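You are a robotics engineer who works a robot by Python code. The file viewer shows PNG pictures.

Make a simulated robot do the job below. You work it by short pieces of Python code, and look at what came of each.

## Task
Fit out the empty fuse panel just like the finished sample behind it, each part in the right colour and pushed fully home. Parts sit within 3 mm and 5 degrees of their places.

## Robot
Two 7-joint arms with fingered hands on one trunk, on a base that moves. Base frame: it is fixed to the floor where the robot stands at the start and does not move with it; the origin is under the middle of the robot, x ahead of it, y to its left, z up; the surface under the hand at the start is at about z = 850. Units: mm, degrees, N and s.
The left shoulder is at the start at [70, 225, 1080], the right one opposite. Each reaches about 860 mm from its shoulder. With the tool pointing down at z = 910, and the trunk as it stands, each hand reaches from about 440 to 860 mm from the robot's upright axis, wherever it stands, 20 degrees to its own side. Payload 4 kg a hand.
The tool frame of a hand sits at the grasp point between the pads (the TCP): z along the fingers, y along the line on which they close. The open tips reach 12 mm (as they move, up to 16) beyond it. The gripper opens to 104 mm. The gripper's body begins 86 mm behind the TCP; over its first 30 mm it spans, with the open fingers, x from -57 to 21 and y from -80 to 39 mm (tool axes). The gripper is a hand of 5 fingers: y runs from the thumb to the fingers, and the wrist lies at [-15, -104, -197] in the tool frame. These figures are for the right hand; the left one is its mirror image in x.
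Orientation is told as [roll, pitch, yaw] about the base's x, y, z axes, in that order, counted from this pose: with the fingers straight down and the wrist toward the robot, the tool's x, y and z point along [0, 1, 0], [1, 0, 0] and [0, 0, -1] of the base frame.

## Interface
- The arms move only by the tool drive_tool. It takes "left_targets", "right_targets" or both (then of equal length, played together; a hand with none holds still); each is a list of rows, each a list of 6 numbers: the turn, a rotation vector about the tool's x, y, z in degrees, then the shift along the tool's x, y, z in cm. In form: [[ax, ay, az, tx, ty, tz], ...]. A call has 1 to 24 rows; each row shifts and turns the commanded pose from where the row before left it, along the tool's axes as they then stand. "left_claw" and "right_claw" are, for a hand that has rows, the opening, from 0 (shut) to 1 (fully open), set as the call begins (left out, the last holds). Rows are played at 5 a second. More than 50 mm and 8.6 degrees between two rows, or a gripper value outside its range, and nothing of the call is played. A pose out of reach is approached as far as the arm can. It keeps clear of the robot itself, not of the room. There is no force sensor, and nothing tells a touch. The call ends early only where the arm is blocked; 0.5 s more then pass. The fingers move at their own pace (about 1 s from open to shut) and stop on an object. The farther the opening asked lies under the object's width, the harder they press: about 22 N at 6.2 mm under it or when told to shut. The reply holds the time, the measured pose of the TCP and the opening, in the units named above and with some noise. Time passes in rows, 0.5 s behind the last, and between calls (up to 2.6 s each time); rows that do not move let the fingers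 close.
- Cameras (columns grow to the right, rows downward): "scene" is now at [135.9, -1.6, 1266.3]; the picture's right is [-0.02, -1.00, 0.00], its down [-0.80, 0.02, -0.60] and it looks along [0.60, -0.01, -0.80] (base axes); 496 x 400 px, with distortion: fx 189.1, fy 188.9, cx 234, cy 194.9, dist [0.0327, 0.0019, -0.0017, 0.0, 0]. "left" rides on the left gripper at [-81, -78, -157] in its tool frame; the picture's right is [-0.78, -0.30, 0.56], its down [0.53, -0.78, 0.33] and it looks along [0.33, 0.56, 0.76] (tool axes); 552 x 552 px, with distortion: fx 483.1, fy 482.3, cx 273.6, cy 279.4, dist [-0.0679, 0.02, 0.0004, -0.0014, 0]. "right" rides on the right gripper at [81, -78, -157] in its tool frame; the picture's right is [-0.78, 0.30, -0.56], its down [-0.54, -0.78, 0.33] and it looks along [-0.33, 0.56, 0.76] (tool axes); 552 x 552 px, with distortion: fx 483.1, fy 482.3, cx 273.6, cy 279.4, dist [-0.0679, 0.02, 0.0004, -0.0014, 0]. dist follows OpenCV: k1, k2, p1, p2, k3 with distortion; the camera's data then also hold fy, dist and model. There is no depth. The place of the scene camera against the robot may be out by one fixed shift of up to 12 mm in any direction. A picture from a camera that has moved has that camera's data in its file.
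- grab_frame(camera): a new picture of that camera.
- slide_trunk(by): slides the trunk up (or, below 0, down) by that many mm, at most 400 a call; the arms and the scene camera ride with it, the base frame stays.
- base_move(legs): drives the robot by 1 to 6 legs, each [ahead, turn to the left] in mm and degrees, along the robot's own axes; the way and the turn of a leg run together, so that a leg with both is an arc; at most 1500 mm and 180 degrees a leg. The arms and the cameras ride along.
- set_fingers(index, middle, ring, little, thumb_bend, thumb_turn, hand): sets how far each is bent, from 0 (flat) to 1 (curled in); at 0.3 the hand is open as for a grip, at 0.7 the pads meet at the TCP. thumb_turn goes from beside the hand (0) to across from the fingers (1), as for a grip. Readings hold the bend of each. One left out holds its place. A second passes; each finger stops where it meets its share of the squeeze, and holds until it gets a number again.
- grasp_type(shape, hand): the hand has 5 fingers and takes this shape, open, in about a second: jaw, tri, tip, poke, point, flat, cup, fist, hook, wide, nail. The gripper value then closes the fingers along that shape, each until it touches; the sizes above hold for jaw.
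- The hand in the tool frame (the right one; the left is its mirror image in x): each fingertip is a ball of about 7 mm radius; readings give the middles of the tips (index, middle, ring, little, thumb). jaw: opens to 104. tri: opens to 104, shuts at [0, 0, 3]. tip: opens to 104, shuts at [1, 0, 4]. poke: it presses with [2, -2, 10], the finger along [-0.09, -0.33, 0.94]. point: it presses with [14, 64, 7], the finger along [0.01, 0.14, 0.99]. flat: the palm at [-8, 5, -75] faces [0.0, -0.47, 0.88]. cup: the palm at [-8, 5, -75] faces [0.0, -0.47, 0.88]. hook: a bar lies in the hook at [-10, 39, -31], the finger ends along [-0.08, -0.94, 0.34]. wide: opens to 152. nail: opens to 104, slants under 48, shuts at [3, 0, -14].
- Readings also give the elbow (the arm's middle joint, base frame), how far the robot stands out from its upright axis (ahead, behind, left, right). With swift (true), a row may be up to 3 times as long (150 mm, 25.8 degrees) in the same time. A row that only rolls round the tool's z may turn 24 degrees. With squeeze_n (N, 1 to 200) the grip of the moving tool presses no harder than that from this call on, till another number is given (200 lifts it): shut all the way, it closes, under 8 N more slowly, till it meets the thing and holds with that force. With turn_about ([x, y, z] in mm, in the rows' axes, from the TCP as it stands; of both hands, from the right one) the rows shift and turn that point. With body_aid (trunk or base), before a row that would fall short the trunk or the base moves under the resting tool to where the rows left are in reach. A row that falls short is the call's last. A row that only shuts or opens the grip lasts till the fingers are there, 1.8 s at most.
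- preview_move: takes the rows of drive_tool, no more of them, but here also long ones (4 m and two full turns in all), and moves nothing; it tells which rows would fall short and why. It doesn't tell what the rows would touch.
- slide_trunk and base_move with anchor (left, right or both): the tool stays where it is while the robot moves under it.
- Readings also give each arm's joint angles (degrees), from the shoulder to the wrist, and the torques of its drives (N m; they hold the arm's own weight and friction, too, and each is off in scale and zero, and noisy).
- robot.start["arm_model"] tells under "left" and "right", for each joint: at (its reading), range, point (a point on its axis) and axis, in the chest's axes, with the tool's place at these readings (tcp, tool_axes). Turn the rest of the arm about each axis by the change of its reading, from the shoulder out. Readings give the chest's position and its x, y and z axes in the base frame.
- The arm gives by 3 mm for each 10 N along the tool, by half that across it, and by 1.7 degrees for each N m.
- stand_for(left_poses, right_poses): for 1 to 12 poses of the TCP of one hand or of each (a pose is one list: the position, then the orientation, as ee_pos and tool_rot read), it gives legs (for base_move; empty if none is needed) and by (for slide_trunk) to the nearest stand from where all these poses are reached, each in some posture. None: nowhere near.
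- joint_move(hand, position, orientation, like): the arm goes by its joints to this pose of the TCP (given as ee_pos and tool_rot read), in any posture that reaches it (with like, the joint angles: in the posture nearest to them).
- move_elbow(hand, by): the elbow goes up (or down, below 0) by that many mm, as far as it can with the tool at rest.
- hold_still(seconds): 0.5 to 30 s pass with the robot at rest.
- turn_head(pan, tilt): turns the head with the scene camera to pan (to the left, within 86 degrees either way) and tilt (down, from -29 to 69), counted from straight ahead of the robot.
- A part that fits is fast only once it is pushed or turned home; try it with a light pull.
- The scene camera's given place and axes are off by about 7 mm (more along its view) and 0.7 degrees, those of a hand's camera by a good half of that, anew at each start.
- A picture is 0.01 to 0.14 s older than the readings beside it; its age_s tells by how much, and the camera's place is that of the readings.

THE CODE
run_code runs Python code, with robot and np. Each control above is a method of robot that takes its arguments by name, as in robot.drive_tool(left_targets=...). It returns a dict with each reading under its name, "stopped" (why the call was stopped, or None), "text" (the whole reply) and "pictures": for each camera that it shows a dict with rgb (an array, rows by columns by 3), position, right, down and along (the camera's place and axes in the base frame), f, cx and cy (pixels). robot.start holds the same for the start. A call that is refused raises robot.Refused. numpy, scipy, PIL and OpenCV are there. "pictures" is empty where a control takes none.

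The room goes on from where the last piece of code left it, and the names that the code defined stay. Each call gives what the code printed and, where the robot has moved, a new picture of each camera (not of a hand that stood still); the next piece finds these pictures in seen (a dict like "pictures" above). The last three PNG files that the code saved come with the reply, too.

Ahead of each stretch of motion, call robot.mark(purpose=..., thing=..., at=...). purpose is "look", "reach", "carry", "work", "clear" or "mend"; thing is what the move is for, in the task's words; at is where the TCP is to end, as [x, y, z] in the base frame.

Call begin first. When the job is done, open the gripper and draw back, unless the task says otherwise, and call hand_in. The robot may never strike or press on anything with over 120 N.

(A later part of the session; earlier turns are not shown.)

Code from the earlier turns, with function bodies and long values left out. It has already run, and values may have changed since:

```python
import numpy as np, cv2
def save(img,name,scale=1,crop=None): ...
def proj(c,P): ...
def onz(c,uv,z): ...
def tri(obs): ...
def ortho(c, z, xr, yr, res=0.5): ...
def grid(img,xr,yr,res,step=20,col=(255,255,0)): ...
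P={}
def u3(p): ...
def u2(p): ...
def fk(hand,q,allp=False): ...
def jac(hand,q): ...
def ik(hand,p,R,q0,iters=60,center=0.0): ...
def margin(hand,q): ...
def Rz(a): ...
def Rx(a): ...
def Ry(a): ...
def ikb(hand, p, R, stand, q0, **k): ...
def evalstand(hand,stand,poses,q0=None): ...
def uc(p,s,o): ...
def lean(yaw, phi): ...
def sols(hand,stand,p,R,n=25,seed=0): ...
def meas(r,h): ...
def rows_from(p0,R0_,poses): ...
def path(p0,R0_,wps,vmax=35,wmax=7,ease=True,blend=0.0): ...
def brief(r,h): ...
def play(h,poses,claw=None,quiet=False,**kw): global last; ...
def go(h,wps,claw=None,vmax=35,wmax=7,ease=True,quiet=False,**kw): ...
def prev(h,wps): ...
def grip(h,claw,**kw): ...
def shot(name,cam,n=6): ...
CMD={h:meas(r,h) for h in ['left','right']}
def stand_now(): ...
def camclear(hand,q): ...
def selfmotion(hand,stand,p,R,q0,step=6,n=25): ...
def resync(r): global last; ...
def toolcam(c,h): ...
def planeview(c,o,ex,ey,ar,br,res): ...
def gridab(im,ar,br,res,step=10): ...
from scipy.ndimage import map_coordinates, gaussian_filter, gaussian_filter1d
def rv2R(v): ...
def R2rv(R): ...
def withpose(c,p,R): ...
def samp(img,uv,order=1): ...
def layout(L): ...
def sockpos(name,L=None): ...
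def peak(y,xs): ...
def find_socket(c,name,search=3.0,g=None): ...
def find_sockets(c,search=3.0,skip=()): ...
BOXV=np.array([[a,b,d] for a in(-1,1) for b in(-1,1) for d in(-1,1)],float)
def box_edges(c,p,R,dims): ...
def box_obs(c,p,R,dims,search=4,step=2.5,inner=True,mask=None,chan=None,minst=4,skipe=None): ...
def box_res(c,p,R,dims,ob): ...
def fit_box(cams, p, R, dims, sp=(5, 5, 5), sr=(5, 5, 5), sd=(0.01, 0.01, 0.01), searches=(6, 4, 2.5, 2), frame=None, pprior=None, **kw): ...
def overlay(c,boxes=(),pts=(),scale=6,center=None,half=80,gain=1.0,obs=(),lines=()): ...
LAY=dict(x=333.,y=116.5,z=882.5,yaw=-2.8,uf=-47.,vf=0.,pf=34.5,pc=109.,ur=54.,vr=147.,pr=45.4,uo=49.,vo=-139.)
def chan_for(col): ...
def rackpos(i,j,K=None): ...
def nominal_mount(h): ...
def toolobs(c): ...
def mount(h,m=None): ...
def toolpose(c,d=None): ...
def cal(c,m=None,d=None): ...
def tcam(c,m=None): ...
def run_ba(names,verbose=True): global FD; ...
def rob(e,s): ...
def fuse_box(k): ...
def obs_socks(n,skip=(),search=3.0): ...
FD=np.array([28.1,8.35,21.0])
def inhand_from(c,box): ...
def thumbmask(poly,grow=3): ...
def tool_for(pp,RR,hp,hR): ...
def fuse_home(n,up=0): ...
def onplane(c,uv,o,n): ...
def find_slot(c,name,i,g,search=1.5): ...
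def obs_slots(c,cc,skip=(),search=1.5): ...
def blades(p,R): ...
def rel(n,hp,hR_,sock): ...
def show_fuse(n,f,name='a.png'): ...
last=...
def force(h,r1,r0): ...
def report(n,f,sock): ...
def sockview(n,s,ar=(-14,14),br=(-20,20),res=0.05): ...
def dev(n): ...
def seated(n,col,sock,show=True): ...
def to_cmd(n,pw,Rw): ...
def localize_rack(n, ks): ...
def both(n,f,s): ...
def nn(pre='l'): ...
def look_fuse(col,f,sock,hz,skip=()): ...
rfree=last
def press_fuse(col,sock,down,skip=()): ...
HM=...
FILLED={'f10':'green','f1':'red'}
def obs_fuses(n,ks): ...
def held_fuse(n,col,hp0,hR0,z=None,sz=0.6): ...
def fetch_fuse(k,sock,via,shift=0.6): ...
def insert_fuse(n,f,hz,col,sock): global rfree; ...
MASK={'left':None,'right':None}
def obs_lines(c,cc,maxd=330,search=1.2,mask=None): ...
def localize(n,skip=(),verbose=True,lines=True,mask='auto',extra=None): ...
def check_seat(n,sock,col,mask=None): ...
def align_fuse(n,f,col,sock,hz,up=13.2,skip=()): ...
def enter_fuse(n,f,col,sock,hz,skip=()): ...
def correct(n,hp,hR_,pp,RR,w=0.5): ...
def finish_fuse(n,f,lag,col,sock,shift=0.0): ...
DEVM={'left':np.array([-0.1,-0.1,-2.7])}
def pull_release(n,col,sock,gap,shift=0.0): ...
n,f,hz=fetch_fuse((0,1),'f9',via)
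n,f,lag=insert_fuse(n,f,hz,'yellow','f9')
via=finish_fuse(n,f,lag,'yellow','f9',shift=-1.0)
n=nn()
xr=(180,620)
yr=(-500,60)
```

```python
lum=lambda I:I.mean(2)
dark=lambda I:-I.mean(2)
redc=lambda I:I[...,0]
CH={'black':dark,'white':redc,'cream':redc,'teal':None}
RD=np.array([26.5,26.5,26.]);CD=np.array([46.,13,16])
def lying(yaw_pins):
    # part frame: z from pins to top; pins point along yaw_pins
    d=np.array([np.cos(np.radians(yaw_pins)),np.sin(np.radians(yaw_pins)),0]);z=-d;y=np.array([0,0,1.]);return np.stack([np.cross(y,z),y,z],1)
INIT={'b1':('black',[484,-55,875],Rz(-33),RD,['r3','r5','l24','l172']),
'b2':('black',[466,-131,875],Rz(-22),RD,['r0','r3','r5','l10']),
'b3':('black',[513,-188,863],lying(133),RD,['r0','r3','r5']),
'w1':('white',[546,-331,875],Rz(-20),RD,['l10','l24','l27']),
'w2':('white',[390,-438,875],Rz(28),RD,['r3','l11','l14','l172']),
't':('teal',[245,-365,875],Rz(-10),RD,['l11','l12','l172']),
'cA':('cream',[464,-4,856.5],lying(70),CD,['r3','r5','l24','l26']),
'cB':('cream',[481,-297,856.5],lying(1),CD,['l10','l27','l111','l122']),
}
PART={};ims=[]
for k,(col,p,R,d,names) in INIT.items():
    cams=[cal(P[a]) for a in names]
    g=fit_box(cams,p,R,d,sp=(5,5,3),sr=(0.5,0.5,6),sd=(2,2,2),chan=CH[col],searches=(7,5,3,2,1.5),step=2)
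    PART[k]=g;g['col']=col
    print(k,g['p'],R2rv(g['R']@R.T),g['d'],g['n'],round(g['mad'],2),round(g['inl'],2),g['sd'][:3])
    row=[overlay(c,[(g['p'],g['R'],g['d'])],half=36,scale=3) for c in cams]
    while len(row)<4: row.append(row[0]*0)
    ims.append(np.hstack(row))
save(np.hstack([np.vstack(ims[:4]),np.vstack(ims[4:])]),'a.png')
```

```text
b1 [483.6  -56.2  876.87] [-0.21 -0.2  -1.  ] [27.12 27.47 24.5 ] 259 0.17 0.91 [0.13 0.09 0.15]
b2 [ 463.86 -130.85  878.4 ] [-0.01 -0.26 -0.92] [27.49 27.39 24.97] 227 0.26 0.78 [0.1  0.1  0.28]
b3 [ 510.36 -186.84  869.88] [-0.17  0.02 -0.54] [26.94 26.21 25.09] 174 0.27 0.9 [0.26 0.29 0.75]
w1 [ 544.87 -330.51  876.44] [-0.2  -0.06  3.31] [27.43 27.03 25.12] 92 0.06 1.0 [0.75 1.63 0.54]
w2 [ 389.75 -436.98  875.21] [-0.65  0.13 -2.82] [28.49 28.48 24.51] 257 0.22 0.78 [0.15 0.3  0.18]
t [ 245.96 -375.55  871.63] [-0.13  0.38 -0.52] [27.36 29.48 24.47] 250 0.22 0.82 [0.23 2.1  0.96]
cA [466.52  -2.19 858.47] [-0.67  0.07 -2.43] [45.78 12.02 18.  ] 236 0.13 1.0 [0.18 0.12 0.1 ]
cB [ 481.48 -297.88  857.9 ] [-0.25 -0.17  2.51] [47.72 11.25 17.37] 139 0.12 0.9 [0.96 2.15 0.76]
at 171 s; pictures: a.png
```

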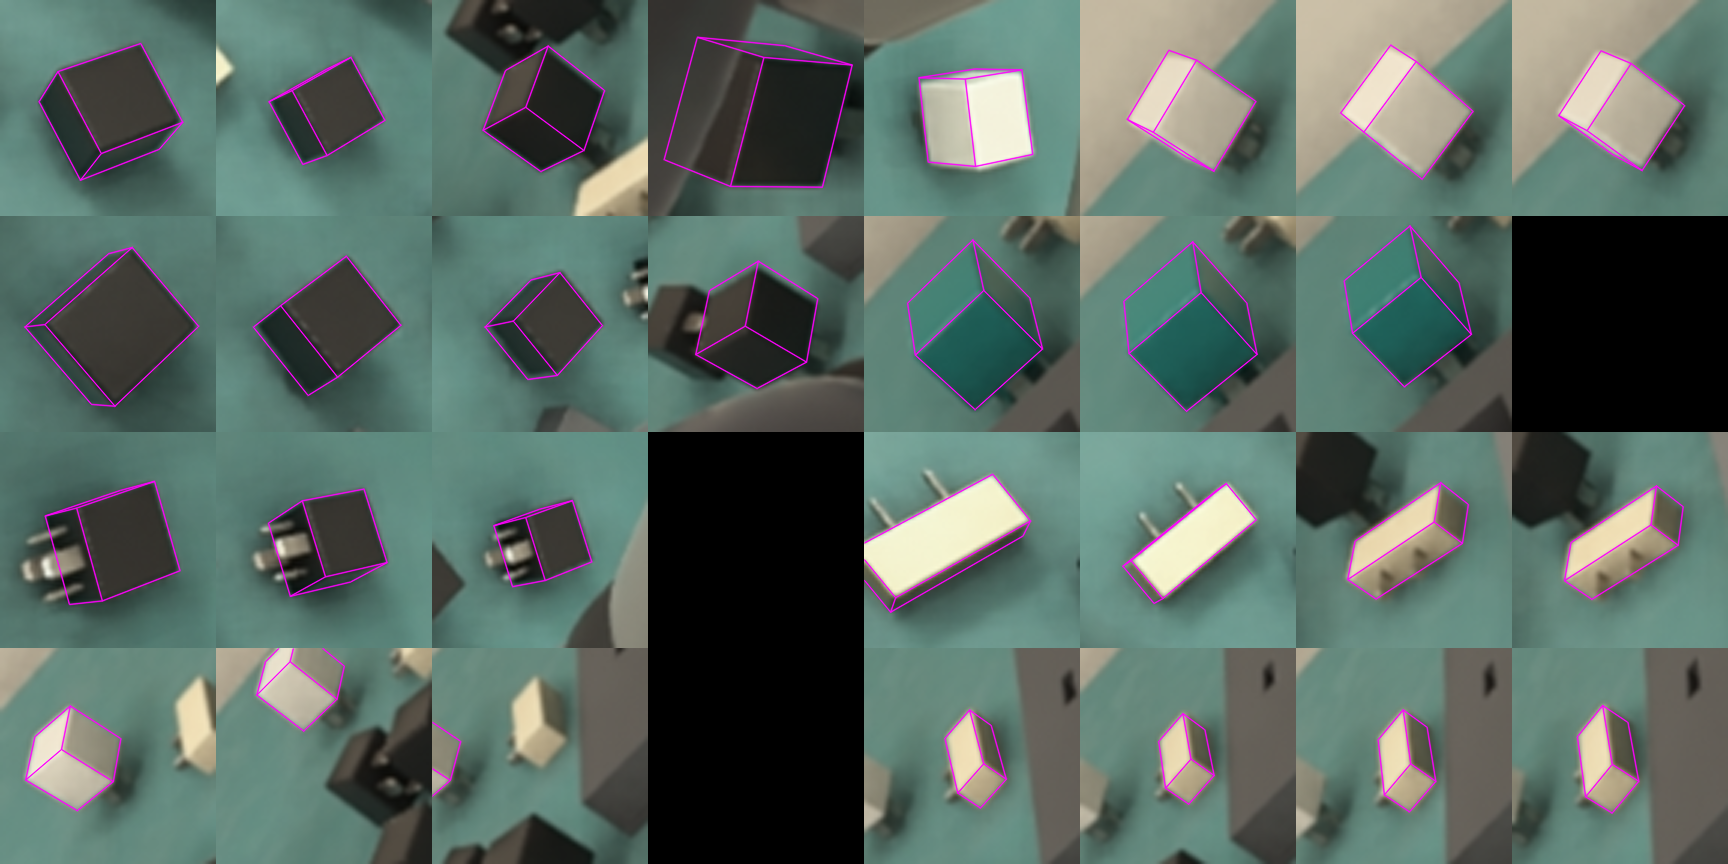

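```python
TZ=852.4
RD=np.array([27.5,27.5,24.8]);CD=np.array([45.8,11.9,17.8])
PART['b1']['p']=np.array([483.6,-56.2,876.8])
Rb=lean(-34,0)
wp=[([400,-25,960],lean(-62,0)),([483.6,-56.2,918],Rb)]
print(prev('left',wp))
robot.mark(purpose='reach',thing='black relay',at=[483.6,-56.2,884])
r=go('left',wp,claw=0.39);print(r['left_fingertips'],camclear('left',r['left_joint angles']))
n=nn();shot(n,'left',10);MASK['left']=None;localize(n,tuple(FILLED));dev(n)
g=PART['b1']
save(overlay(cal(P[n]),[(g['p'],g['R'],RD)],center=(276,276),half=276,scale=2,gain=1.3),'a.png')
```

```text
every row is in reach
left fingertips at the last pose, as now bent (base frame): [[489.0, -70.0, 912.0], [499.0, -56.0, 912.0], [492.0, -31.0, 972.0], [497.0, -21.0, 979.0], [472.0, -48.0, 913.0]]
t=173.5 left pos [484.  -54.8 916. ] rot [0.2, 0.2, -33.9] dev [ 0.4  1.4 -2. ] rdev [0.3 0.1 0.1] open 40.2 q [89.4, -9.8, -104.6, 60.4, 69.4, -49.2, 48.3] elb [280.3, 294.9, 1180.2] chestz 1188.1 stopped None
[[-8.5, 26.2, 4.5], [8.0, 26.7, 3.8], [25.9, -7.8, -56.0], [36.2, -8.2, -62.4], [0.5, -28.4, 3.3]] 107.35334942949372
l173 sock 0 slots 0 rms - lines 5 0.04 corr [ 0.81 -0.04  0.05 -0.   -0.01  0.  ]
 tool [484.83 -55.31 916.35] dev [ 1.23  0.89 -1.65]
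at 173 s; pictures: scene, left, a.png
```

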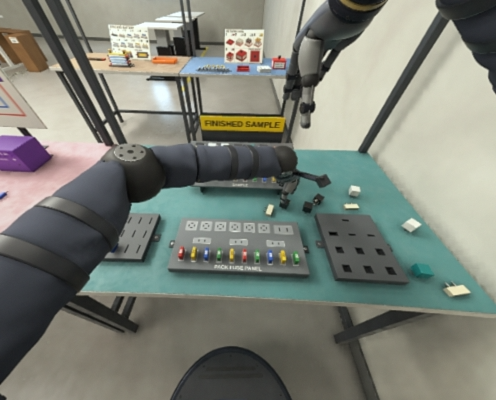

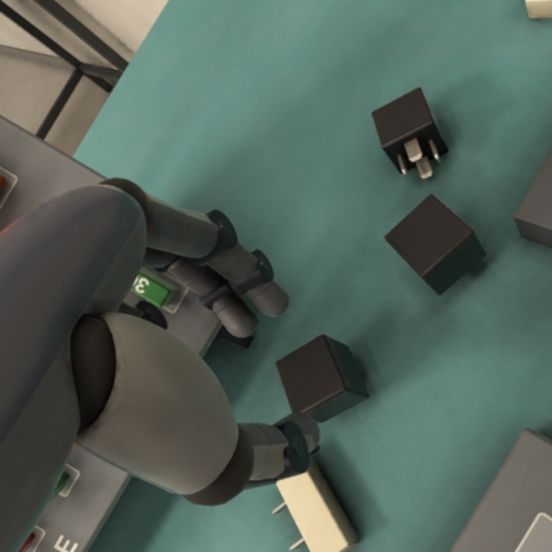

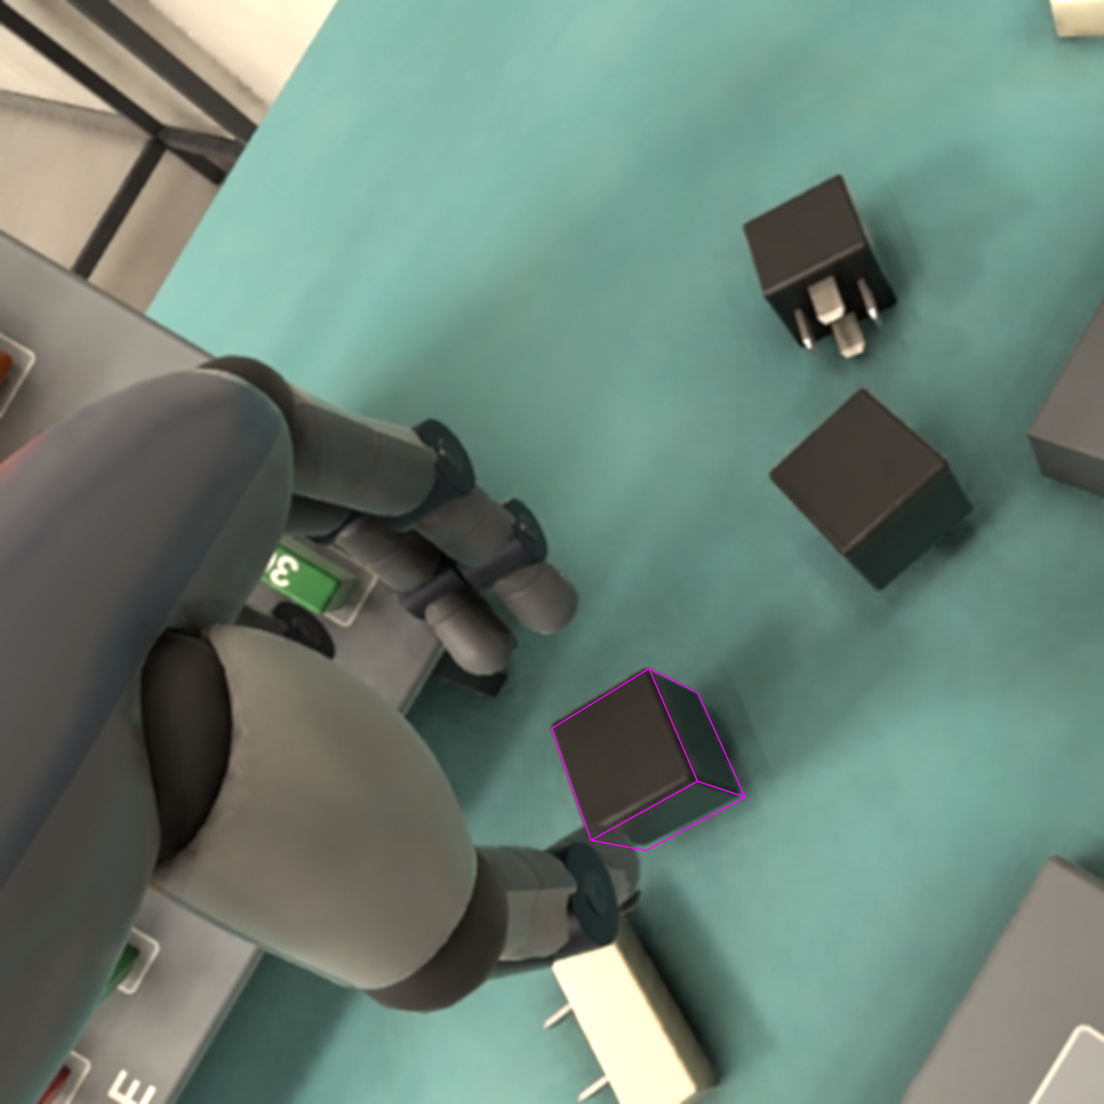

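```python
obs=[(cal(P['r0']),u2((167,714))),(cal(P['r3']),uc((623,205),4,(0,180))),(cal(P['r5']),(216,352))]
print('FR',*tri(obs))
print('BR',*tri([(cal(P['r0']),u2((422,379))),(cal(P['r3']),(263,90))]))
print('FL',*tri([(cal(P['l0']),(461,335)),(cal(P['l3']),(383,213))]))
print('BL',*tri([(cal(P['l0']),(342,150)),(cal(P['l3']),(283,55))]))
print('green',*tri([(cal(P['r0']),u2((142,613))),(cal(P['r3']),(151,180)),(cal(P['r5']),(214,319)),(cal(P[n]),u2((278,570)))]))
print('red',*tri([(cal(P['l0']),(477,283)),(cal(P['l3']),(390,159))]))
print('sign',*tri([(cal(P['r0']),u2((480,131))),(cal(P['r5']),(329,171))]),*tri([(cal(P['r0']),u2((409,223))),(cal(P['r5']),(302,194))]))
print('leg',onz(cal(P[n]),[u2((499,695))],TZ),onz(cal(P['l3']),[(428,202)],TZ))
```

```text
FR [530.68 -85.63 907.14] [array([ 0.8, -0.8]), array([ 0.5, -0.9]), array([-0.9,  1.2])]
BR [ 656.35  -92.42 1012.18] [array([-0.1, -0. ]), array([0.1, 0. ])]
FL [551.19 289.2  902.62] [array([-1.1,  0.6]), array([ 0.9, -0.6])]
BL [ 673.88  281.84 1014.04] [array([ 0.6, -0.4]), array([-0.5,  0.4])]
green [548.41 -55.7  942.92] [array([ 0.9, -1.2]), array([-0.4, -0.1]), array([-0.1,  1. ]), array([-0.3,  0.3])]
red [563.19 257.75 945.2 ] [array([-0.4,  0.2]), array([ 0.3, -0.2])]
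sign [ 690.29  -55.87 1091.49] [array([ 0.1, -0.1]), array([-0.,  0.])] [ 683.68  -55.44 1047.01] [array([ 0.6, -0.8]), array([-0.4,  0.5])]
leg [[550.24 -46.84 852.4 ]] [[566.64 251.68 852.4 ]]
at 173 s; pictures: none, as the robot has not moved
```

```python
def onx(c,uv,x): return onplane(tcam(c),uv,np.array([x,0,0.]),np.array([1.,0,0]))[0].round(1)
for nm,d in [('l5',dict(dip=(540,568),pip=(463,487),mcp=(245,400),ip=(580,845),tm=(455,900),cm=(185,745))),(n,dict(dip=(528,532),pip=(452,458),mcp=(245,400),ip=(594,893),tm=(455,935),cm=(185,745)))]:
    print(nm,P[nm]['tips'][[0,4]].tolist())
    for k,x in [('dip',-16.5),('pip',-18),('mcp',-10),('ip',-9),('tm',-2),('cm',-18)]: print('  ',k,onx(P[nm],[u2(d[k])],x))
save(P['s6']['rgb'],'a.png',8,(0,140,170,270))
c=dict(P['s6']);pt,Rt_=P['l5']['meas']
def hand_spheres(h,g,shape='tri'):
    S_=[]
    def chain(pts,rs):
        for i in range(len(pts)-1):
            for t in np.linspace(0,1,5): S_.append(np.r_[np.array(pts[i])*(1-t)+np.array(pts[i+1])*t,rs[i]*(1-t)+rs[i+1]*t])
    xi=-8.6 if shape=='tri' else -2
    def finger(x,xk): chain([(x,g,4),(x,0.86*g+14.5,-12),((x+xk)/2,0.45*g+31,-35),(xk,31,-72)],[7.3,8.5,9.5,11])
    finger(xi,-10)
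    cur=[(27,-4),(44,-10)]
    if shape=='tri': finger(8.6,9)
    else: cur=[(9,0)]+cur
    for x,dz in cur: chain([(x-2,-6,-60),(x-1,0,-40+dz),(x,22,-35+dz),(x,30,-72+dz)],[7.3,8.5,9.5,11])
    chain([(0,-g,2.5),(0,-0.85*g-11,-16),(0,-0.45*g-26,-48),(-2,-0.2*g-24,-72),(-3,-25,-95)],[7.5,9,13,19,16])
    for x in (-8,10,27,43): chain([(x,30,-74),(x*0.8+3,-40,-115),(x*0.4+9,-75,-145)],[13,17,24])
    chain([(15,-75,-145),(15,-104,-197)],[34,46])
    S_.append([-81,-78,-157,20]);S_.append([-87,-88,-171,24]);chain([(-81,-88,-171),(-10,-90,-170)],[10,10])
    S_=np.array(S_,float)
    if h=='right': S_[:,0]*=-1
    return S_
def draw_spheres(c,p,R,S_,scale,crop):
    x0,y0,x1,y1=crop;im=cv2.resize(np.clip(c['rgb'][y0:y1,x0:x1]*1.5,0,255).astype(np.uint8),None,fx=scale,fy=scale,interpolation=cv2.INTER_CUBIC)
    W=p+S_[:,:3]@R.T;uv=(proj(c,W)-[x0,y0]+0.5)*scale;d=(W-c['position'])@c['along']
    for u,dd,s in zip(uv,d,S_):
        if dd>30: cv2.circle(im,(int(u[0]),int(u[1])),int(s[3]/np.linalg.norm(p+R@s[:3]-c['position'])*c['f']*scale),(255,255,0),1)
    return im
save(draw_spheres(tcam(P[n]),np.zeros(3),np.eye(3),hand_spheres('left',27)[:-8],2,(0,100,400,552)),'a.png')
save(draw_spheres(P['s7'],*toolpose(P['l15']),hand_spheres('left',8),8,(230,170,340,285)),'b.png')
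```

```text
l5 [[-8.6, 18.1, 3.9], [-0.1, -17.8, 2.4]]
   dip [-16.5  24.5 -11.4]
   pip [-18.   32.9 -34.1]
   mcp [-10.   34.  -77.3]
   ip [ -9.  -30.5 -18.8]
   tm [ -2.  -38.3 -45.7]
   cm [ -18.   -34.5 -102. ]
l173 [[-8.5, 26.2, 4.5], [0.5, -28.4, 3.3]]
   dip [-16.5  34.1 -10.6]
   pip [-18.   40.  -34.5]
   mcp [-10.   34.  -77.3]
   ip [ -9.  -38.6 -19.6]
   tm [ -2.  -43.3 -47.8]
   cm [ -18.   -34.5 -102. ]
at 173 s; pictures: a.png, b.png
```

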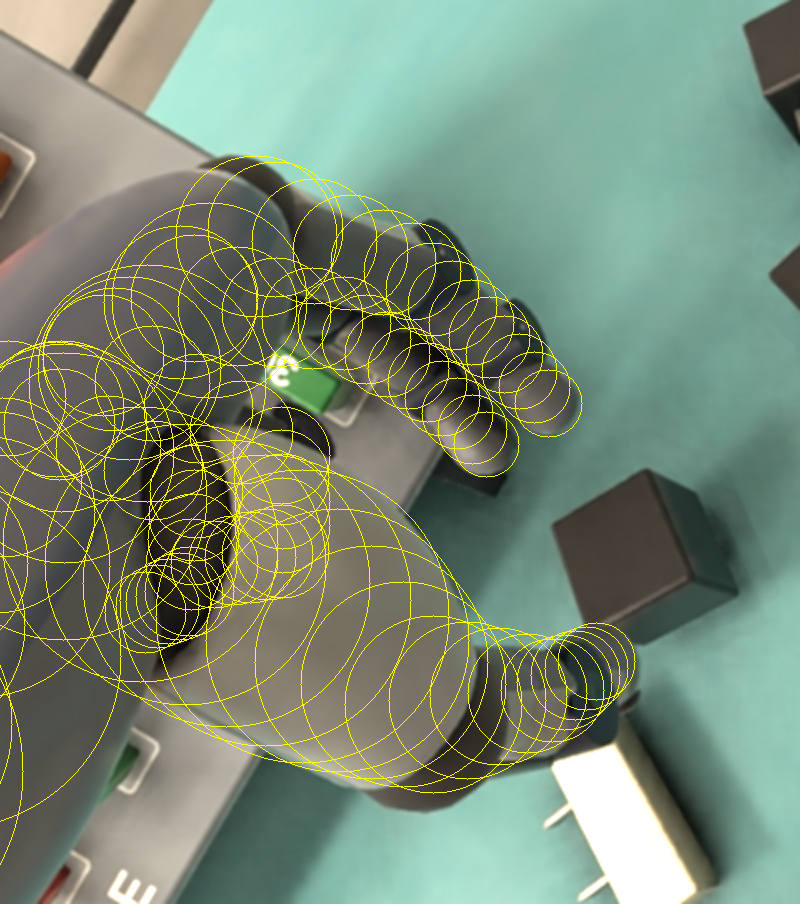

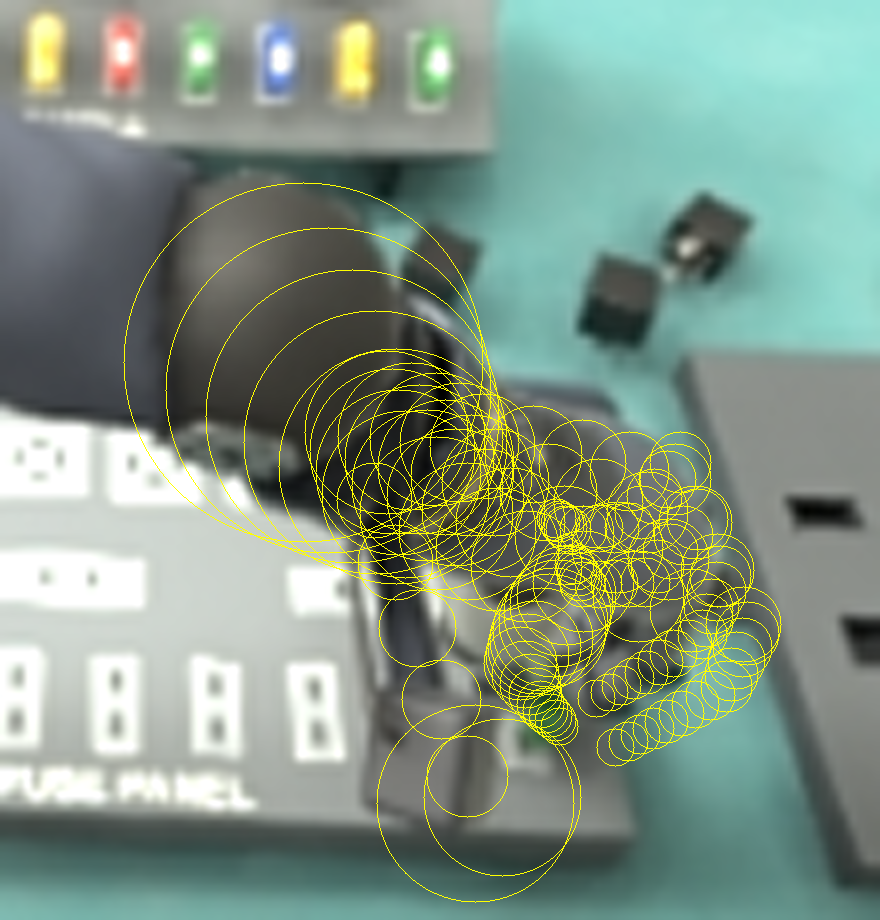

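```python
COL=r'''
def hand_spheres(h,g,shape='tri'):
    S_=[];lab=[]
    def chain(pts,rs,name):
        for i in range(len(pts)-1):
            for t in np.linspace(0,1,5): S_.append(np.r_[np.array(pts[i])*(1-t)+np.array(pts[i+1])*t,rs[i]*(1-t)+rs[i+1]*t]);lab.append(name+str(i))
    xi=-8.6 if shape=='tri' else -2
    def finger(x,xk,name): chain([(x,g,4),(x,0.95*g+9.5,-11),((x+xk)/2,0.82*g+18.5,-34),(xk,33,-76)],[7.3,8.5,9.5,11],name)
    finger(xi,-10,'index')
    cur=[(27,-2,'ring'),(44,-10,'little')]
    if shape=='tri': finger(8.6,9,'middle')
    else: cur=[(9,0,'middle')]+cur
    for x,dz,name in cur: chain([(x-2,-6,-60),(x-1,-3,-42+dz),(x,18,-35+dz),(x,31,-76+dz)],[7.3,8.5,9.5,11],name)
    chain([(0,-g,2.5),(0,-0.8*g-16,-18),(0,-0.5*g-29.5,-47),(-2,-0.2*g-25,-72),(-3,-28,-95)],[7.5,9,13,19,16],'thumb')
    for x in (-8,10,27,43): chain([(x,30,-76),(x*0.8+3,-40,-115),(x*0.4+9,-75,-145)],[13,17,24],'palm')
    chain([(15,-75,-145),(15,-104,-197)],[34,46],'wrist')
    chain([(-85,-85,-167),(-10,-90,-170)],[10,10],'bracket');S_.append([-85,-85,-167,23]);lab.append('camera')
    S_=np.array(S_,float)
    if h=='right': S_[:,0]*=-1
    return S_,lab
def obstacles(ignore=()):
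    O={};Ry_=Rz(-3.1);Rs=Ry_@Ry(-40);o=np.array([531,-85.6,906.5])
    def sb(name,u0,u1,v0,v1,n0,n1): O[name]=(o+Rs@[(u0+u1)/2,(v0+v1)/2,(n0+n1)/2],Rs,np.array([u1-u0,v1-v0,n1-n0]))
    sb('splate',0,166,0,376,-14,0);sb('sfuses',20,50,26,350,0,22);sb('screams',76,90,54,322,0,19);sb('srelays',118,151,20,354,0,36)
    O['sign']=(np.array([700,96,975.]),Ry_,np.array([20,310,245.]))
    O['leg1']=(np.array([620,-50,875.]),Ry_,np.array([145,8,50.]));O['leg2']=(np.array([636,248,875.]),Ry_,np.array([145,8,50.]))
    O['table']=(np.array([530,130,TZ-15]),Ry_,np.array([700,1290,30.]))
    O['wall']=(np.array([300,-530-100,1000.]),Ry_,np.array([4000,200,3000.]))
    O['panel']=(np.array([LAY['x'],LAY['y'],(TZ+LAY['z'])/2]),Rz(LAY['yaw']),np.array([166,376,LAY['z']-TZ]))
    O['tray']=(np.array([336,-235,TZ+10]),Rz(-2.9),np.array([208,178,20.]))
    O['rack']=(np.array([367,452,TZ+22]),Rz(-3),np.array([160,142,44.]))
    for s in FILLED:
        d={'f':FD,'c':CD[[1,0,2]],'r':RD,'o':np.array([26,50,36.])}[s[0]];O[s]=(sockpos(s)+[0,0,d[2]/2],Rz(LAY['yaw']),d)
    for k,g in PART.items():
        if not g.get('gone'):
            d=(CD if k[0]=='c' else RD if k[0]!='o' else g['d'])+[0,0,12];O[k]=(g['p']-g['R'][:,2]*6,g['R'],d)
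    return {k:v for k,v in O.items() if k not in ignore}
def sdf(W,b):
    q=np.abs((W-b[0])@b[1])-b[2]/2
    return np.linalg.norm(np.maximum(q,0),axis=1)+np.minimum(q.max(1),0)
def clearance(h,p,R,g,shape='tri',ignore=(),top=3,O=None):
    S_,lab=hand_spheres(h,g,shape);W=np.array(p)+S_[:,:3]@R.T;out=[]
    for k,b in (O or obstacles(ignore)).items():
        d=sdf(W,b)-S_[:,3];i=int(np.argmin(d));out.append((round(float(d[i]),1),k,lab[i]))
    return sorted(out)[:top]
def armclear(h,q,stand,O=None):
    Tp,TR,pts,_=fk(h,q,True);C=Rz(stand[2]);o=np.array([stand[0],stand[1],stand[3]])
    W=np.vstack([np.linspace(pts[1],pts[3],7),np.linspace(pts[3],pts[5],7)])@C.T+o;r=np.r_[np.full(7,72),np.linspace(70,48,7)]
    return min((round(float((sdf(W,b)-r).min()),1),k) for k,b in (O or obstacles()).items())
def simpath(h,wps,q0=None,stand=None,start=None,g=None,shape='tri',ignore=(),verbose=True,center=0.3):
    stand=stand or stand_now();q=np.array(last[h+'_joint angles'] if q0 is None else q0,float);st=start or CMD[h];O=obstacles(ignore);worst=(999,);wa=(999,)
    for w in wps:
        emax=0;mm=999
        for p,R in path(*st,[w],30,8,False):
            q,e,el=ikb(h,p,R,stand,q,iters=12,center=center);q,e,el=ikb(h,p,R,stand,q,iters=20);emax=max(emax,e);mm=min(mm,margin(h,q).min())
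            if g is not None: worst=min(worst,clearance(h,p,R,g,shape,O=O,top=1)[0])
            wa=min(wa,armclear(h,q,stand,O))
        st=(np.array(w[0],float),w[1])
        if verbose: print('  err',round(emax,1),'margin',round(mm),'q',q.round(0),'elb',el.round(0),'cam',round(camclear(h,q)))
    if verbose: print('  hand',worst,'arm',wa)
    return q
'''
exec(COL)
for k in ['b2','w1','w2','t']: PART[k]['p'][2]=876.8
PART['t']['p']=np.array([245,-365,876.8]);PART['b3']['p']=np.array([510.5,-187,866.3])
PART['cC']=dict(p=np.array([207,-425,858.4]),R=lying(6),col='cream',d=CD)
print('now',clearance('left',*CMD['left'],27,ignore=['b1']))
pb=np.array([483.6,-56.2,884])
for yaw,phi in [(-34,0),(-34,-15),(-34,-25),(-124,0),(-124,-15),(-124,-25)]:
    R=lean(yaw,phi);print(yaw,phi,clearance('left',pb,R,26,ignore=['b1']),clearance('left',pb+[0,0,25],R,26,ignore=['b1'],top=1),ikb('left',pb,R,stand_now(),last['left_joint angles'],iters=100)[:2])
```

```text
now [(8.8, 'sfuses', 'middle1'), (15.0, 'splate', 'middle0'), (34.3, 'leg1', 'middle0')]
-34 0 [(-0.1, 'sfuses', 'little2'), (3.6, 'splate', 'middle1'), (20.3, 'table', 'index0')] [(7.8, 'sfuses', 'middle1')] (array([  86.3 ,  -10.59, -106.52,   58.57,   66.97,  -46.47,   49.34]), np.float64(0.004474842225594545))
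-34 -15 [(6.9, 'splate', 'middle1'), (9.5, 'sfuses', 'little1'), (18.2, 'table', 'index0')] [(13.0, 'splate', 'middle0')] (array([  88.99,  -18.1 , -112.71,   55.86,   61.38,  -54.58,   52.38]), np.float64(0.00040480792506454724))
-34 -25 [(9.1, 'splate', 'middle1'), (15.5, 'sfuses', 'little1'), (17.0, 'table', 'index0')] [(14.0, 'splate', 'middle0')] (array([ 75.23, -20.18, -93.09,  52.3 ,  34.72, -70.44,  41.24]), np.float64(0.0046403575722575256))
-124 0 [(13.0, 'sfuses', 'little0'), (19.3, 'cA', 'thumb0'), (19.3, 'splate', 'thumb1')] [(19.2, 'sfuses', 'thumb1')] (array([ 77.82, -17.72, -83.96,  21.57, 111.67, -72.43, -90.52]), np.float64(47.01176349455798))
-124 -15 [(18.2, 'table', 'index0'), (19.9, 'cA', 'thumb0'), (19.9, 'sfuses', 'little0')] [(26.2, 'sfuses', 'thumb1')] (array([  78.65,  -22.42,  -90.01,   14.12,  122.47,  -68.38, -102.88]), np.float64(3.845434767933768))
-124 -25 [(17.0, 'table', 'index0'), (20.3, 'cA', 'thumb0'), (21.3, 'b2', 'middle0')] [(27.2, 'splate', 'thumb0')] (array([ 76.02,  -9.48, -86.87,  40.2 , 113.36, -54.95, -96.45]), np.float64(0.018020811357597553))
at 173 s; pictures: none, as the robot has not moved
```

```python
NB1=n
def refit(k,names,d,sr=(0.3,0.3,4),sp=(4,4,0.4),mask=None,sd=(0.01,)*3,**kw):
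    g=PART[k];f=fit_box([cal(P[a]) for a in names],g['p'],g['R'],d,sp=sp,sr=sr,sd=sd,chan=CH[g['col']],searches=(6,4,2.5,1.5),step=2,mask=mask,**kw)
    print(k,f['p'],'moved',(f['p']-g['p']).round(2),R2rv(f['R']@g['R'].T),f['d'],f['n'],round(f['inl'],2));return f
f=refit('b1',[n],RD,sd=(.5,.5,.5));f2=refit('b2',[n],RD,sd=(.5,.5,.5));f3=refit('b3',[n],RD,sd=(.5,.5,.5));fa=refit('cA',[n],CD)
yawb=np.degrees(np.arctan2(f['R'][1,0],f['R'][0,0]));print(yawb)
Rb=lean(yawb,-17);C0=np.array([0,-0.8,3.5])
pg=f['p']+[0,0,3.0]-Rb@C0
print(clearance('left',pg,Rb,25,ignore=['b1']))
tp,tR=to_cmd(n,pg,Rb)
r=go('left',[(tp+[0,0,18],tR),(tp,tR)],claw=0.35,vmax=12)
m=nn();shot(m,'left',6)
r=grip('left',0.0,squeeze_n=8);print(r['left_fingertips'])
n=nn();shot(n,'left',8);localize(n,tuple(FILLED));dev(n)
B1=(f['p'],f['R'],RD)
save(np.hstack([overlay(cal(P[a]),[B1],center=(285,365),half=75,scale=5,gain=1.8) for a in (m,n)]),'a.png')
```

```text
b1 [484.53 -56.41 876.76] moved [ 0.93 -0.21 -0.04] [-0.32  0.31 -0.9 ] [27.08 26.73 25.49] 164 0.96
b2 [ 466.17 -132.18  876.79] moved [ 2.31 -1.34 -0.01] [0.07 0.16 0.01] [26.75 27.43 25.35] 191 0.97
b3 [ 513.01 -189.01  866.25] moved [ 2.51 -2.01 -0.05] [-0.02 -0.29  0.44] [27.18 26.66 25.  ] 143 0.92
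cA [467.24  -2.59 858.56] moved [ 0.72 -0.4   0.09] [-0.19  0.07 -0.36] [45.8 11.9 17.8] 135 0.99
-34.89986817444166
[(7.2, 'splate', 'middle1'), (9.2, 'sfuses', 'little1'), (17.1, 'table', 'index0')]
t=175.1 left pos [484.2 -58.5 883.3] rot [16.9, 0.0, -34.9] dev [ 0.8  0.1 -1.5] rdev [0.2 0.  0.1] open 35.7 q [80.6, -16.9, -99.6, 54.8, 47.8, -61.8, 45.5] elb [263.2, 252.1, 1138.2] chestz 1188.5 stopped None
t=176.6 left pos [484.6 -58.8 882.9] rot [16.7, -0.1, -35.1] dev [ 1.2 -0.2 -1.9] rdev [-0.   0.1 -0.1] open 23.9 q [80.6, -17.0, -99.7, 54.7, 47.8, -61.8, 45.4] elb [263.2, 252.1, 1138.2] chestz 1188.5 stopped None
[[-9.2, 16.7, 3.9], [9.3, 17.6, 3.1], [25.2, -6.8, -60.6], [35.6, -7.0, -66.6], [-0.1, -20.9, 2.4]]
no features l175
 tool [484.54 -59.34 883.09] dev [ 1.17 -0.74 -1.66]
at 177 s; pictures: scene, left, a.png
```

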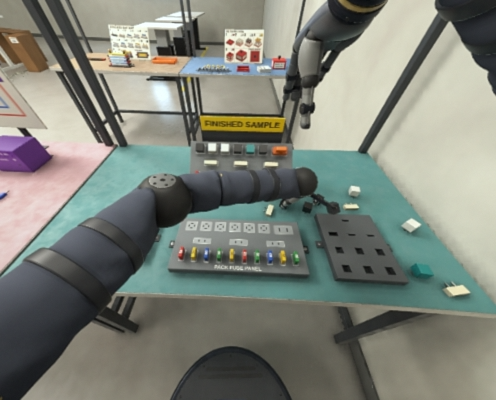

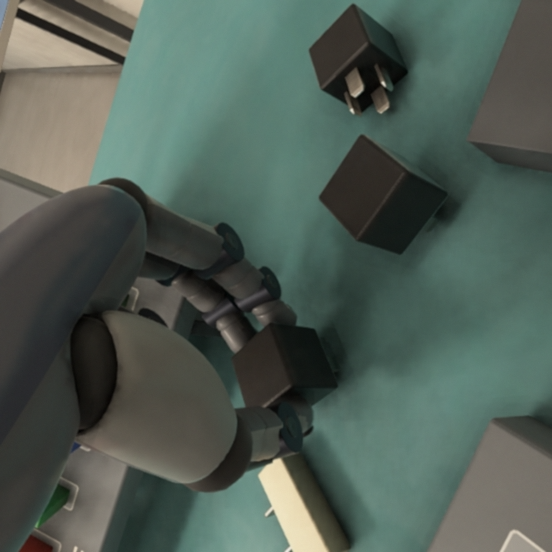

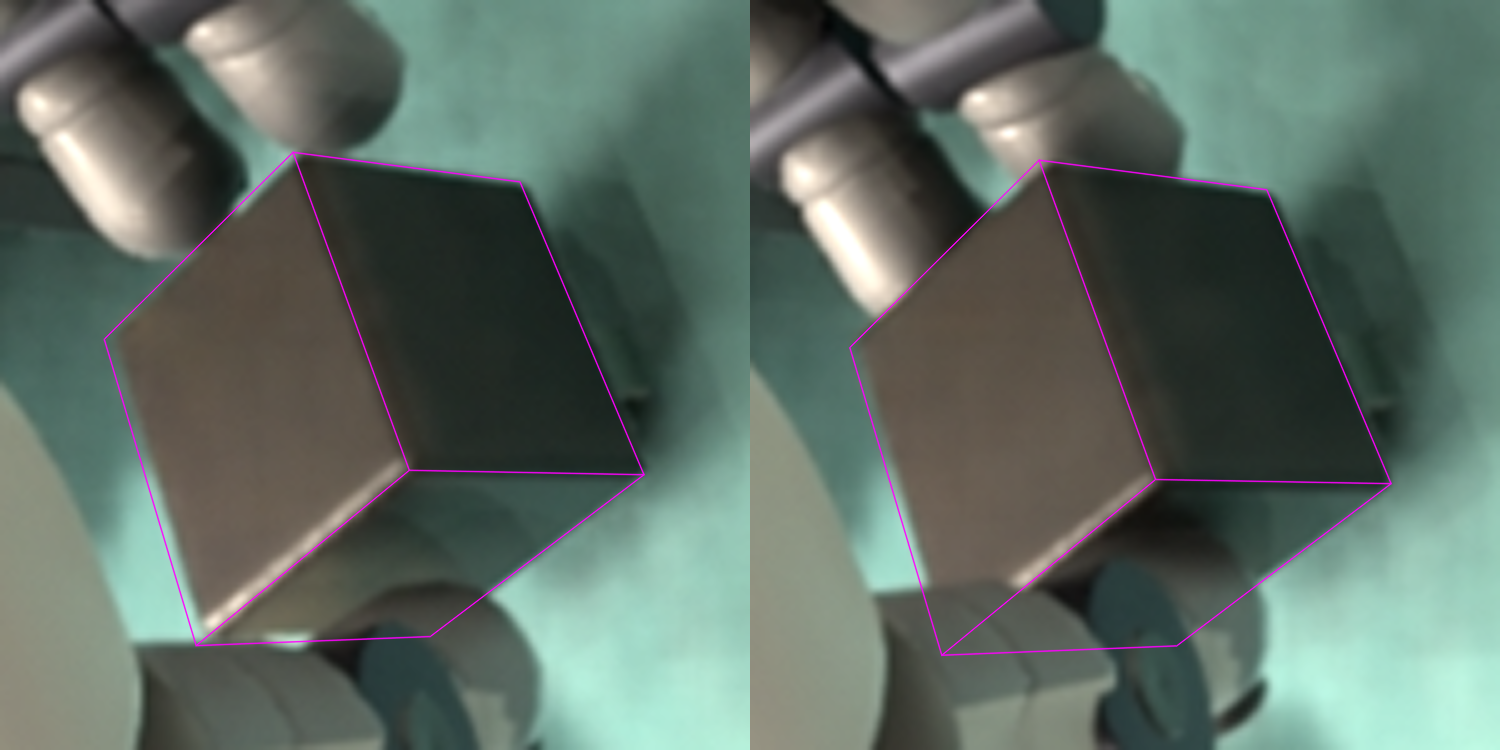

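```python
RB=r'''
def edge_pts(c,p,R,dims,loc,rad,sil,nrm):
    # loc: points on the unit box's edges
    h=np.array(dims)/2
    cor=(np.abs(np.abs(loc)-1)<1e-9)*np.sign(loc)
    W=p+(loc*h-cor*rad*np.where(sil,1.0,1-0.7071)[:,None])@R.T
    uv=proj(c,W)
    if rad:
        v=W-c['position'];dist=np.linalg.norm(v,axis=1);z=v@c['along']
        uv=uv+nrm*(sil*rad*c['f']/np.sqrt(dist*z))[:,None]
    return uv
def box_obs(c,p,R,dims,search=4,step=2.5,inner=0.5,mask=None,chan=None,minst=4,skipe=None,rad=0.0,signed=True):
    img=c['rgb'] if chan is None else chan(c['rgb'])
    if img.ndim==2: img=img[...,None]
    h=np.array(dims)/2;obs=[];cc=proj(c,p)[0];end=3+rad*c['f']/np.linalg.norm(p-c['position'])*0.7
    for i,j,sil in box_edges(c,p,R,np.array(dims)-rad):
        if not sil and not inner: continue
        if skipe is not None and skipe(BOXV[i],BOXV[j]): continue
        a,b=proj(c,[p+R@(BOXV[i]*h),p+R@(BOXV[j]*h)]);Lp=np.linalg.norm(b-a)
        if Lp<2*end+1: continue
        t=(b-a)/Lp;n=np.array([-t[1],t[0]])
        if n@((a+b)/2-cc)<0: n=-n
        ts=np.linspace(end/Lp,1-end/Lp,max(2,int((Lp-2*end)/step)+1))
        loc=BOXV[i]+ts[:,None]*(BOXV[j]-BOXV[i])
        uv=edge_pts(c,p,R,dims,loc,rad,np.full(len(ts),sil),np.tile(n,(len(ts),1)))
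        s=np.arange(-search-3,search+3.01,0.25)
        pts=uv[:,None,:]+s[None,:,None]*n
        im=img if sil else c['rgb']
        pr=(samp(im,pts-t*0.8)+samp(im,pts)+samp(im,pts+t*0.8))/3
        gr=gaussian_filter1d(pr,2.8,axis=1,order=1)*4
        if sil and chan is not None and signed: gm=np.maximum(-gr[...,0],0)
        else: gm=np.sqrt((gr**2).mean(2))
        m=np.abs(s)<=search
        for k in range(len(ts)):
            if uv[k].min()<3 or uv[k,0]>img.shape[1]-4 or uv[k,1]>img.shape[0]-4: continue
            if mask is not None and mask[int(round(uv[k,1])),int(round(uv[k,0]))]: continue
            y=gm[k][m];xs=s[m]
            ii=int(np.argmax(y*np.exp(-0.5*(xs/(search*1.0))**2)))
            while 0<ii<len(y)-1 and (y[ii+1]>y[ii] or y[ii-1]>y[ii]): ii+=1 if y[ii+1]>y[ii] else -1
            if ii<=0 or ii>=len(y)-1 or y[ii]<minst: continue
            d=xs[ii]+0.25*0.5*(y[ii-1]-y[ii+1])/(y[ii-1]-2*y[ii]+y[ii+1]-1e-9)
            obs.append(np.r_[loc[k],uv[k]+d*n,n,1.0 if sil else float(inner),y[ii],rad])
    return np.array(obs).reshape(-1,10)
def box_res(c,p,R,dims,ob):
    if len(ob)==0: return np.zeros(0)
    uv=edge_pts(c,p,R,dims,ob[:,:3],ob[0,9] if ob.shape[1]>9 else 0,ob[:,7]==1,ob[:,5:7])
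    return ((uv-ob[:,3:5])*ob[:,5:7]).sum(1)*ob[:,7]
def sphere_mask(c,tips,which=('thumb',),grow=3,shape='tri'):
    h=c['cam'];k=tcam(c);m=np.zeros((552,552),np.uint8)
    for part in which:
        g=-tips[4][1] if part=='thumb' else tips[0][1]
        S_,lab=hand_spheres(h,g,shape);sel=[i for i,l in enumerate(lab) if l.startswith(part)]
        uv=proj(k,S_[sel,:3]);d=np.linalg.norm(S_[sel,:3]-k['position'],axis=1)
        for u,dd,s in zip(uv,d,S_[sel]): cv2.circle(m,(int(round(u[0])),int(round(u[1]))),int(s[3]/dd*k['f']+grow),1,-1)
    return m>0
'''
exec(RB)
NG=n;NOPEN=m
for rad in (0.8,1.2,1.6,2.0):
    out=[]
    for k,names in [('b1',[NB1,NOPEN,'l24']),('b2',[NB1,NOPEN,'l10']),('b3',[NB1,NOPEN])]:
        for a in names:
            g0={'b1':f,'b2':f2,'b3':f3}[k]
            g=fit_box([cal(P[a])],g0['p'],g0['R'],[28,28,25],sp=(4,4,0.5),sr=(0.3,0.3,3),sd=(1,1,1),chan=dark,rad=rad,inner=0,searches=(5,3,2,1.5),step=2)
            if a!='l10' and a!='l24': out.append(np.r_[g['d'],g['mad']])
    print(rad,np.mean(out,0),np.std(out,0))
robot.mark(purpose='carry',thing='black relay',at=list(sockpos('r1')+[0,0,20]))
p0,Rc=CMD['left']
r=go('left',[(p0+[-1,0,15],Rc),(p0+[-25,0,50],Rc)],vmax=16);print(r['left_fingertips'])
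n=nn();shot(n,'left',8);localize(n,tuple(FILLED));dev(n)
```

```text
0.8 [27.27 27.24 25.37  0.09] [0.29 0.29 0.29 0.02]
1.2 [27.49 27.41 25.58  0.08] [0.35 0.31 0.23 0.02]
1.6 [27.71 27.58 25.77  0.09] [0.41 0.35 0.18 0.02]
2.0 [27.94 27.76 25.96  0.09] [0.47 0.41 0.14 0.02]
t=178.0 left pos [459.8 -58.2 932.7] rot [16.7, -0.2, -35.1] dev [ 1.4  0.4 -2.1] rdev [-0.1 -0.  -0.1] open 23.3 q [80.7, -14.0, -89.8, 65.1, 43.0, -72.8, 44.7] elb [271.5, 267.9, 1138.8] chestz 1189.1 stopped None
[[-9.2, 16.7, 3.9], [8.8, 17.4, 4.3], [25.3, -5.3, -65.9], [37.3, -5.9, -71.3], [-0.1, -20.9, 2.4]]
l176 sock 0 slots 0 rms - lines 24 0.04 corr [ 0.65  0.72  0.44  0.02 -0.   -0.02]
 tool [459.97 -58.06 933.07] dev [ 1.6   0.54 -1.68]
at 178 s; pictures: scene, left
```

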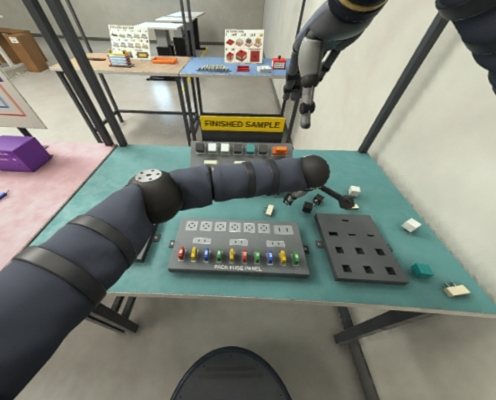

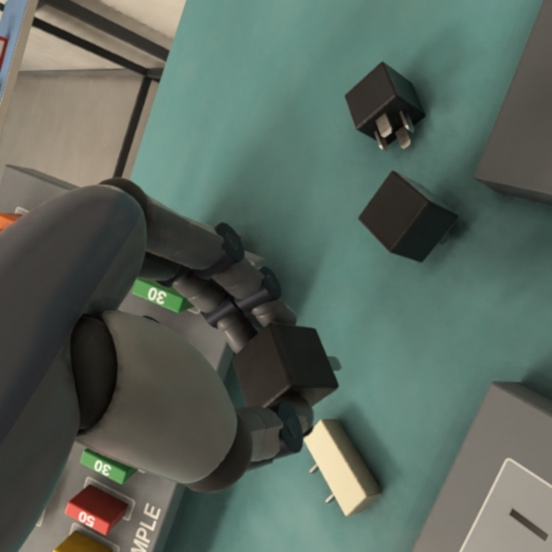

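```python
RD=np.array([27.7,27.7,25.8]);RAD={'r':1.6,'c':0.6}
def held(n,kind,col,hp0,hR0,sp=(3,3,3),sr=(4,4,4),searches=(7,5,3,2),shape='tri',frame=None,show=None,inner=0.0,dims=None,**kw):
    c=P[n];d=dims if dims is not None else {'r':RD,'c':CD}[kind]
    mk=sphere_mask(c,c['tips'],('thumb',),3,shape)
    g=fit_box([tcam(c)],hp0,hR0,d,sp=sp,sr=sr,chan=CH[col],mask=mk,searches=searches,rad=RAD[kind],inner=inner,step=2,frame=frame,**kw)
    print(' in hand',g['p'],R2rv(g['R']@hR0.T),'n',g['n'],'inl',round(g['inl'],2),'sd',g['sd'][:6])
    if show: save(overlay(tcam(c),[(g['p'],g['R'],d)],half=75,scale=6,gain=1.8 if col=='black' else 1.1,obs=g['obs']),show)
    return g
# pose on the table, seen in the gripping picture
g=fit_box([cal(P[NG])],[484.5,-56.4,877.0],B1[1],RD,sp=(3,3,0.05),sr=(.5,.5,3),chan=dark,mask=sphere_mask(P[NG],P[NG]['tips']),rad=1.6,inner=0,step=2)
hp,hRr=inhand_from(P[NG],(g['p'],g['R']));print(hp,R2rv(hRr))
g1=held(NG,'r','black',hp,hRr);g2=held(n,'r','black',hp,hRr,show='a.png')
g2=held(n,'r','black',hp,hRr,sp=(3,3,0.1))
```

```text
[-0.28 -1.93  6.28] [116.69 119.01  17.44]
 in hand [-0.27 -1.85  6.35] [ 0.17  1.09 -0.22] n 79 inl 0.99 sd [0.17 0.2  0.35 0.88 1.12 0.58]
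 in hand [-0.99 -2.63  5.27] [-0.73 -0.57 -0.14] n 61 inl 0.98 sd [0.2  0.29 0.55 0.86 0.96 0.47]
 in hand [-0.67 -2.11  6.26] [ 0.06  0.47 -0.31] n 59 inl 0.98 sd [0.07 0.1  0.1  1.29 1.17 0.61]
at 178 s; pictures: a.png
```

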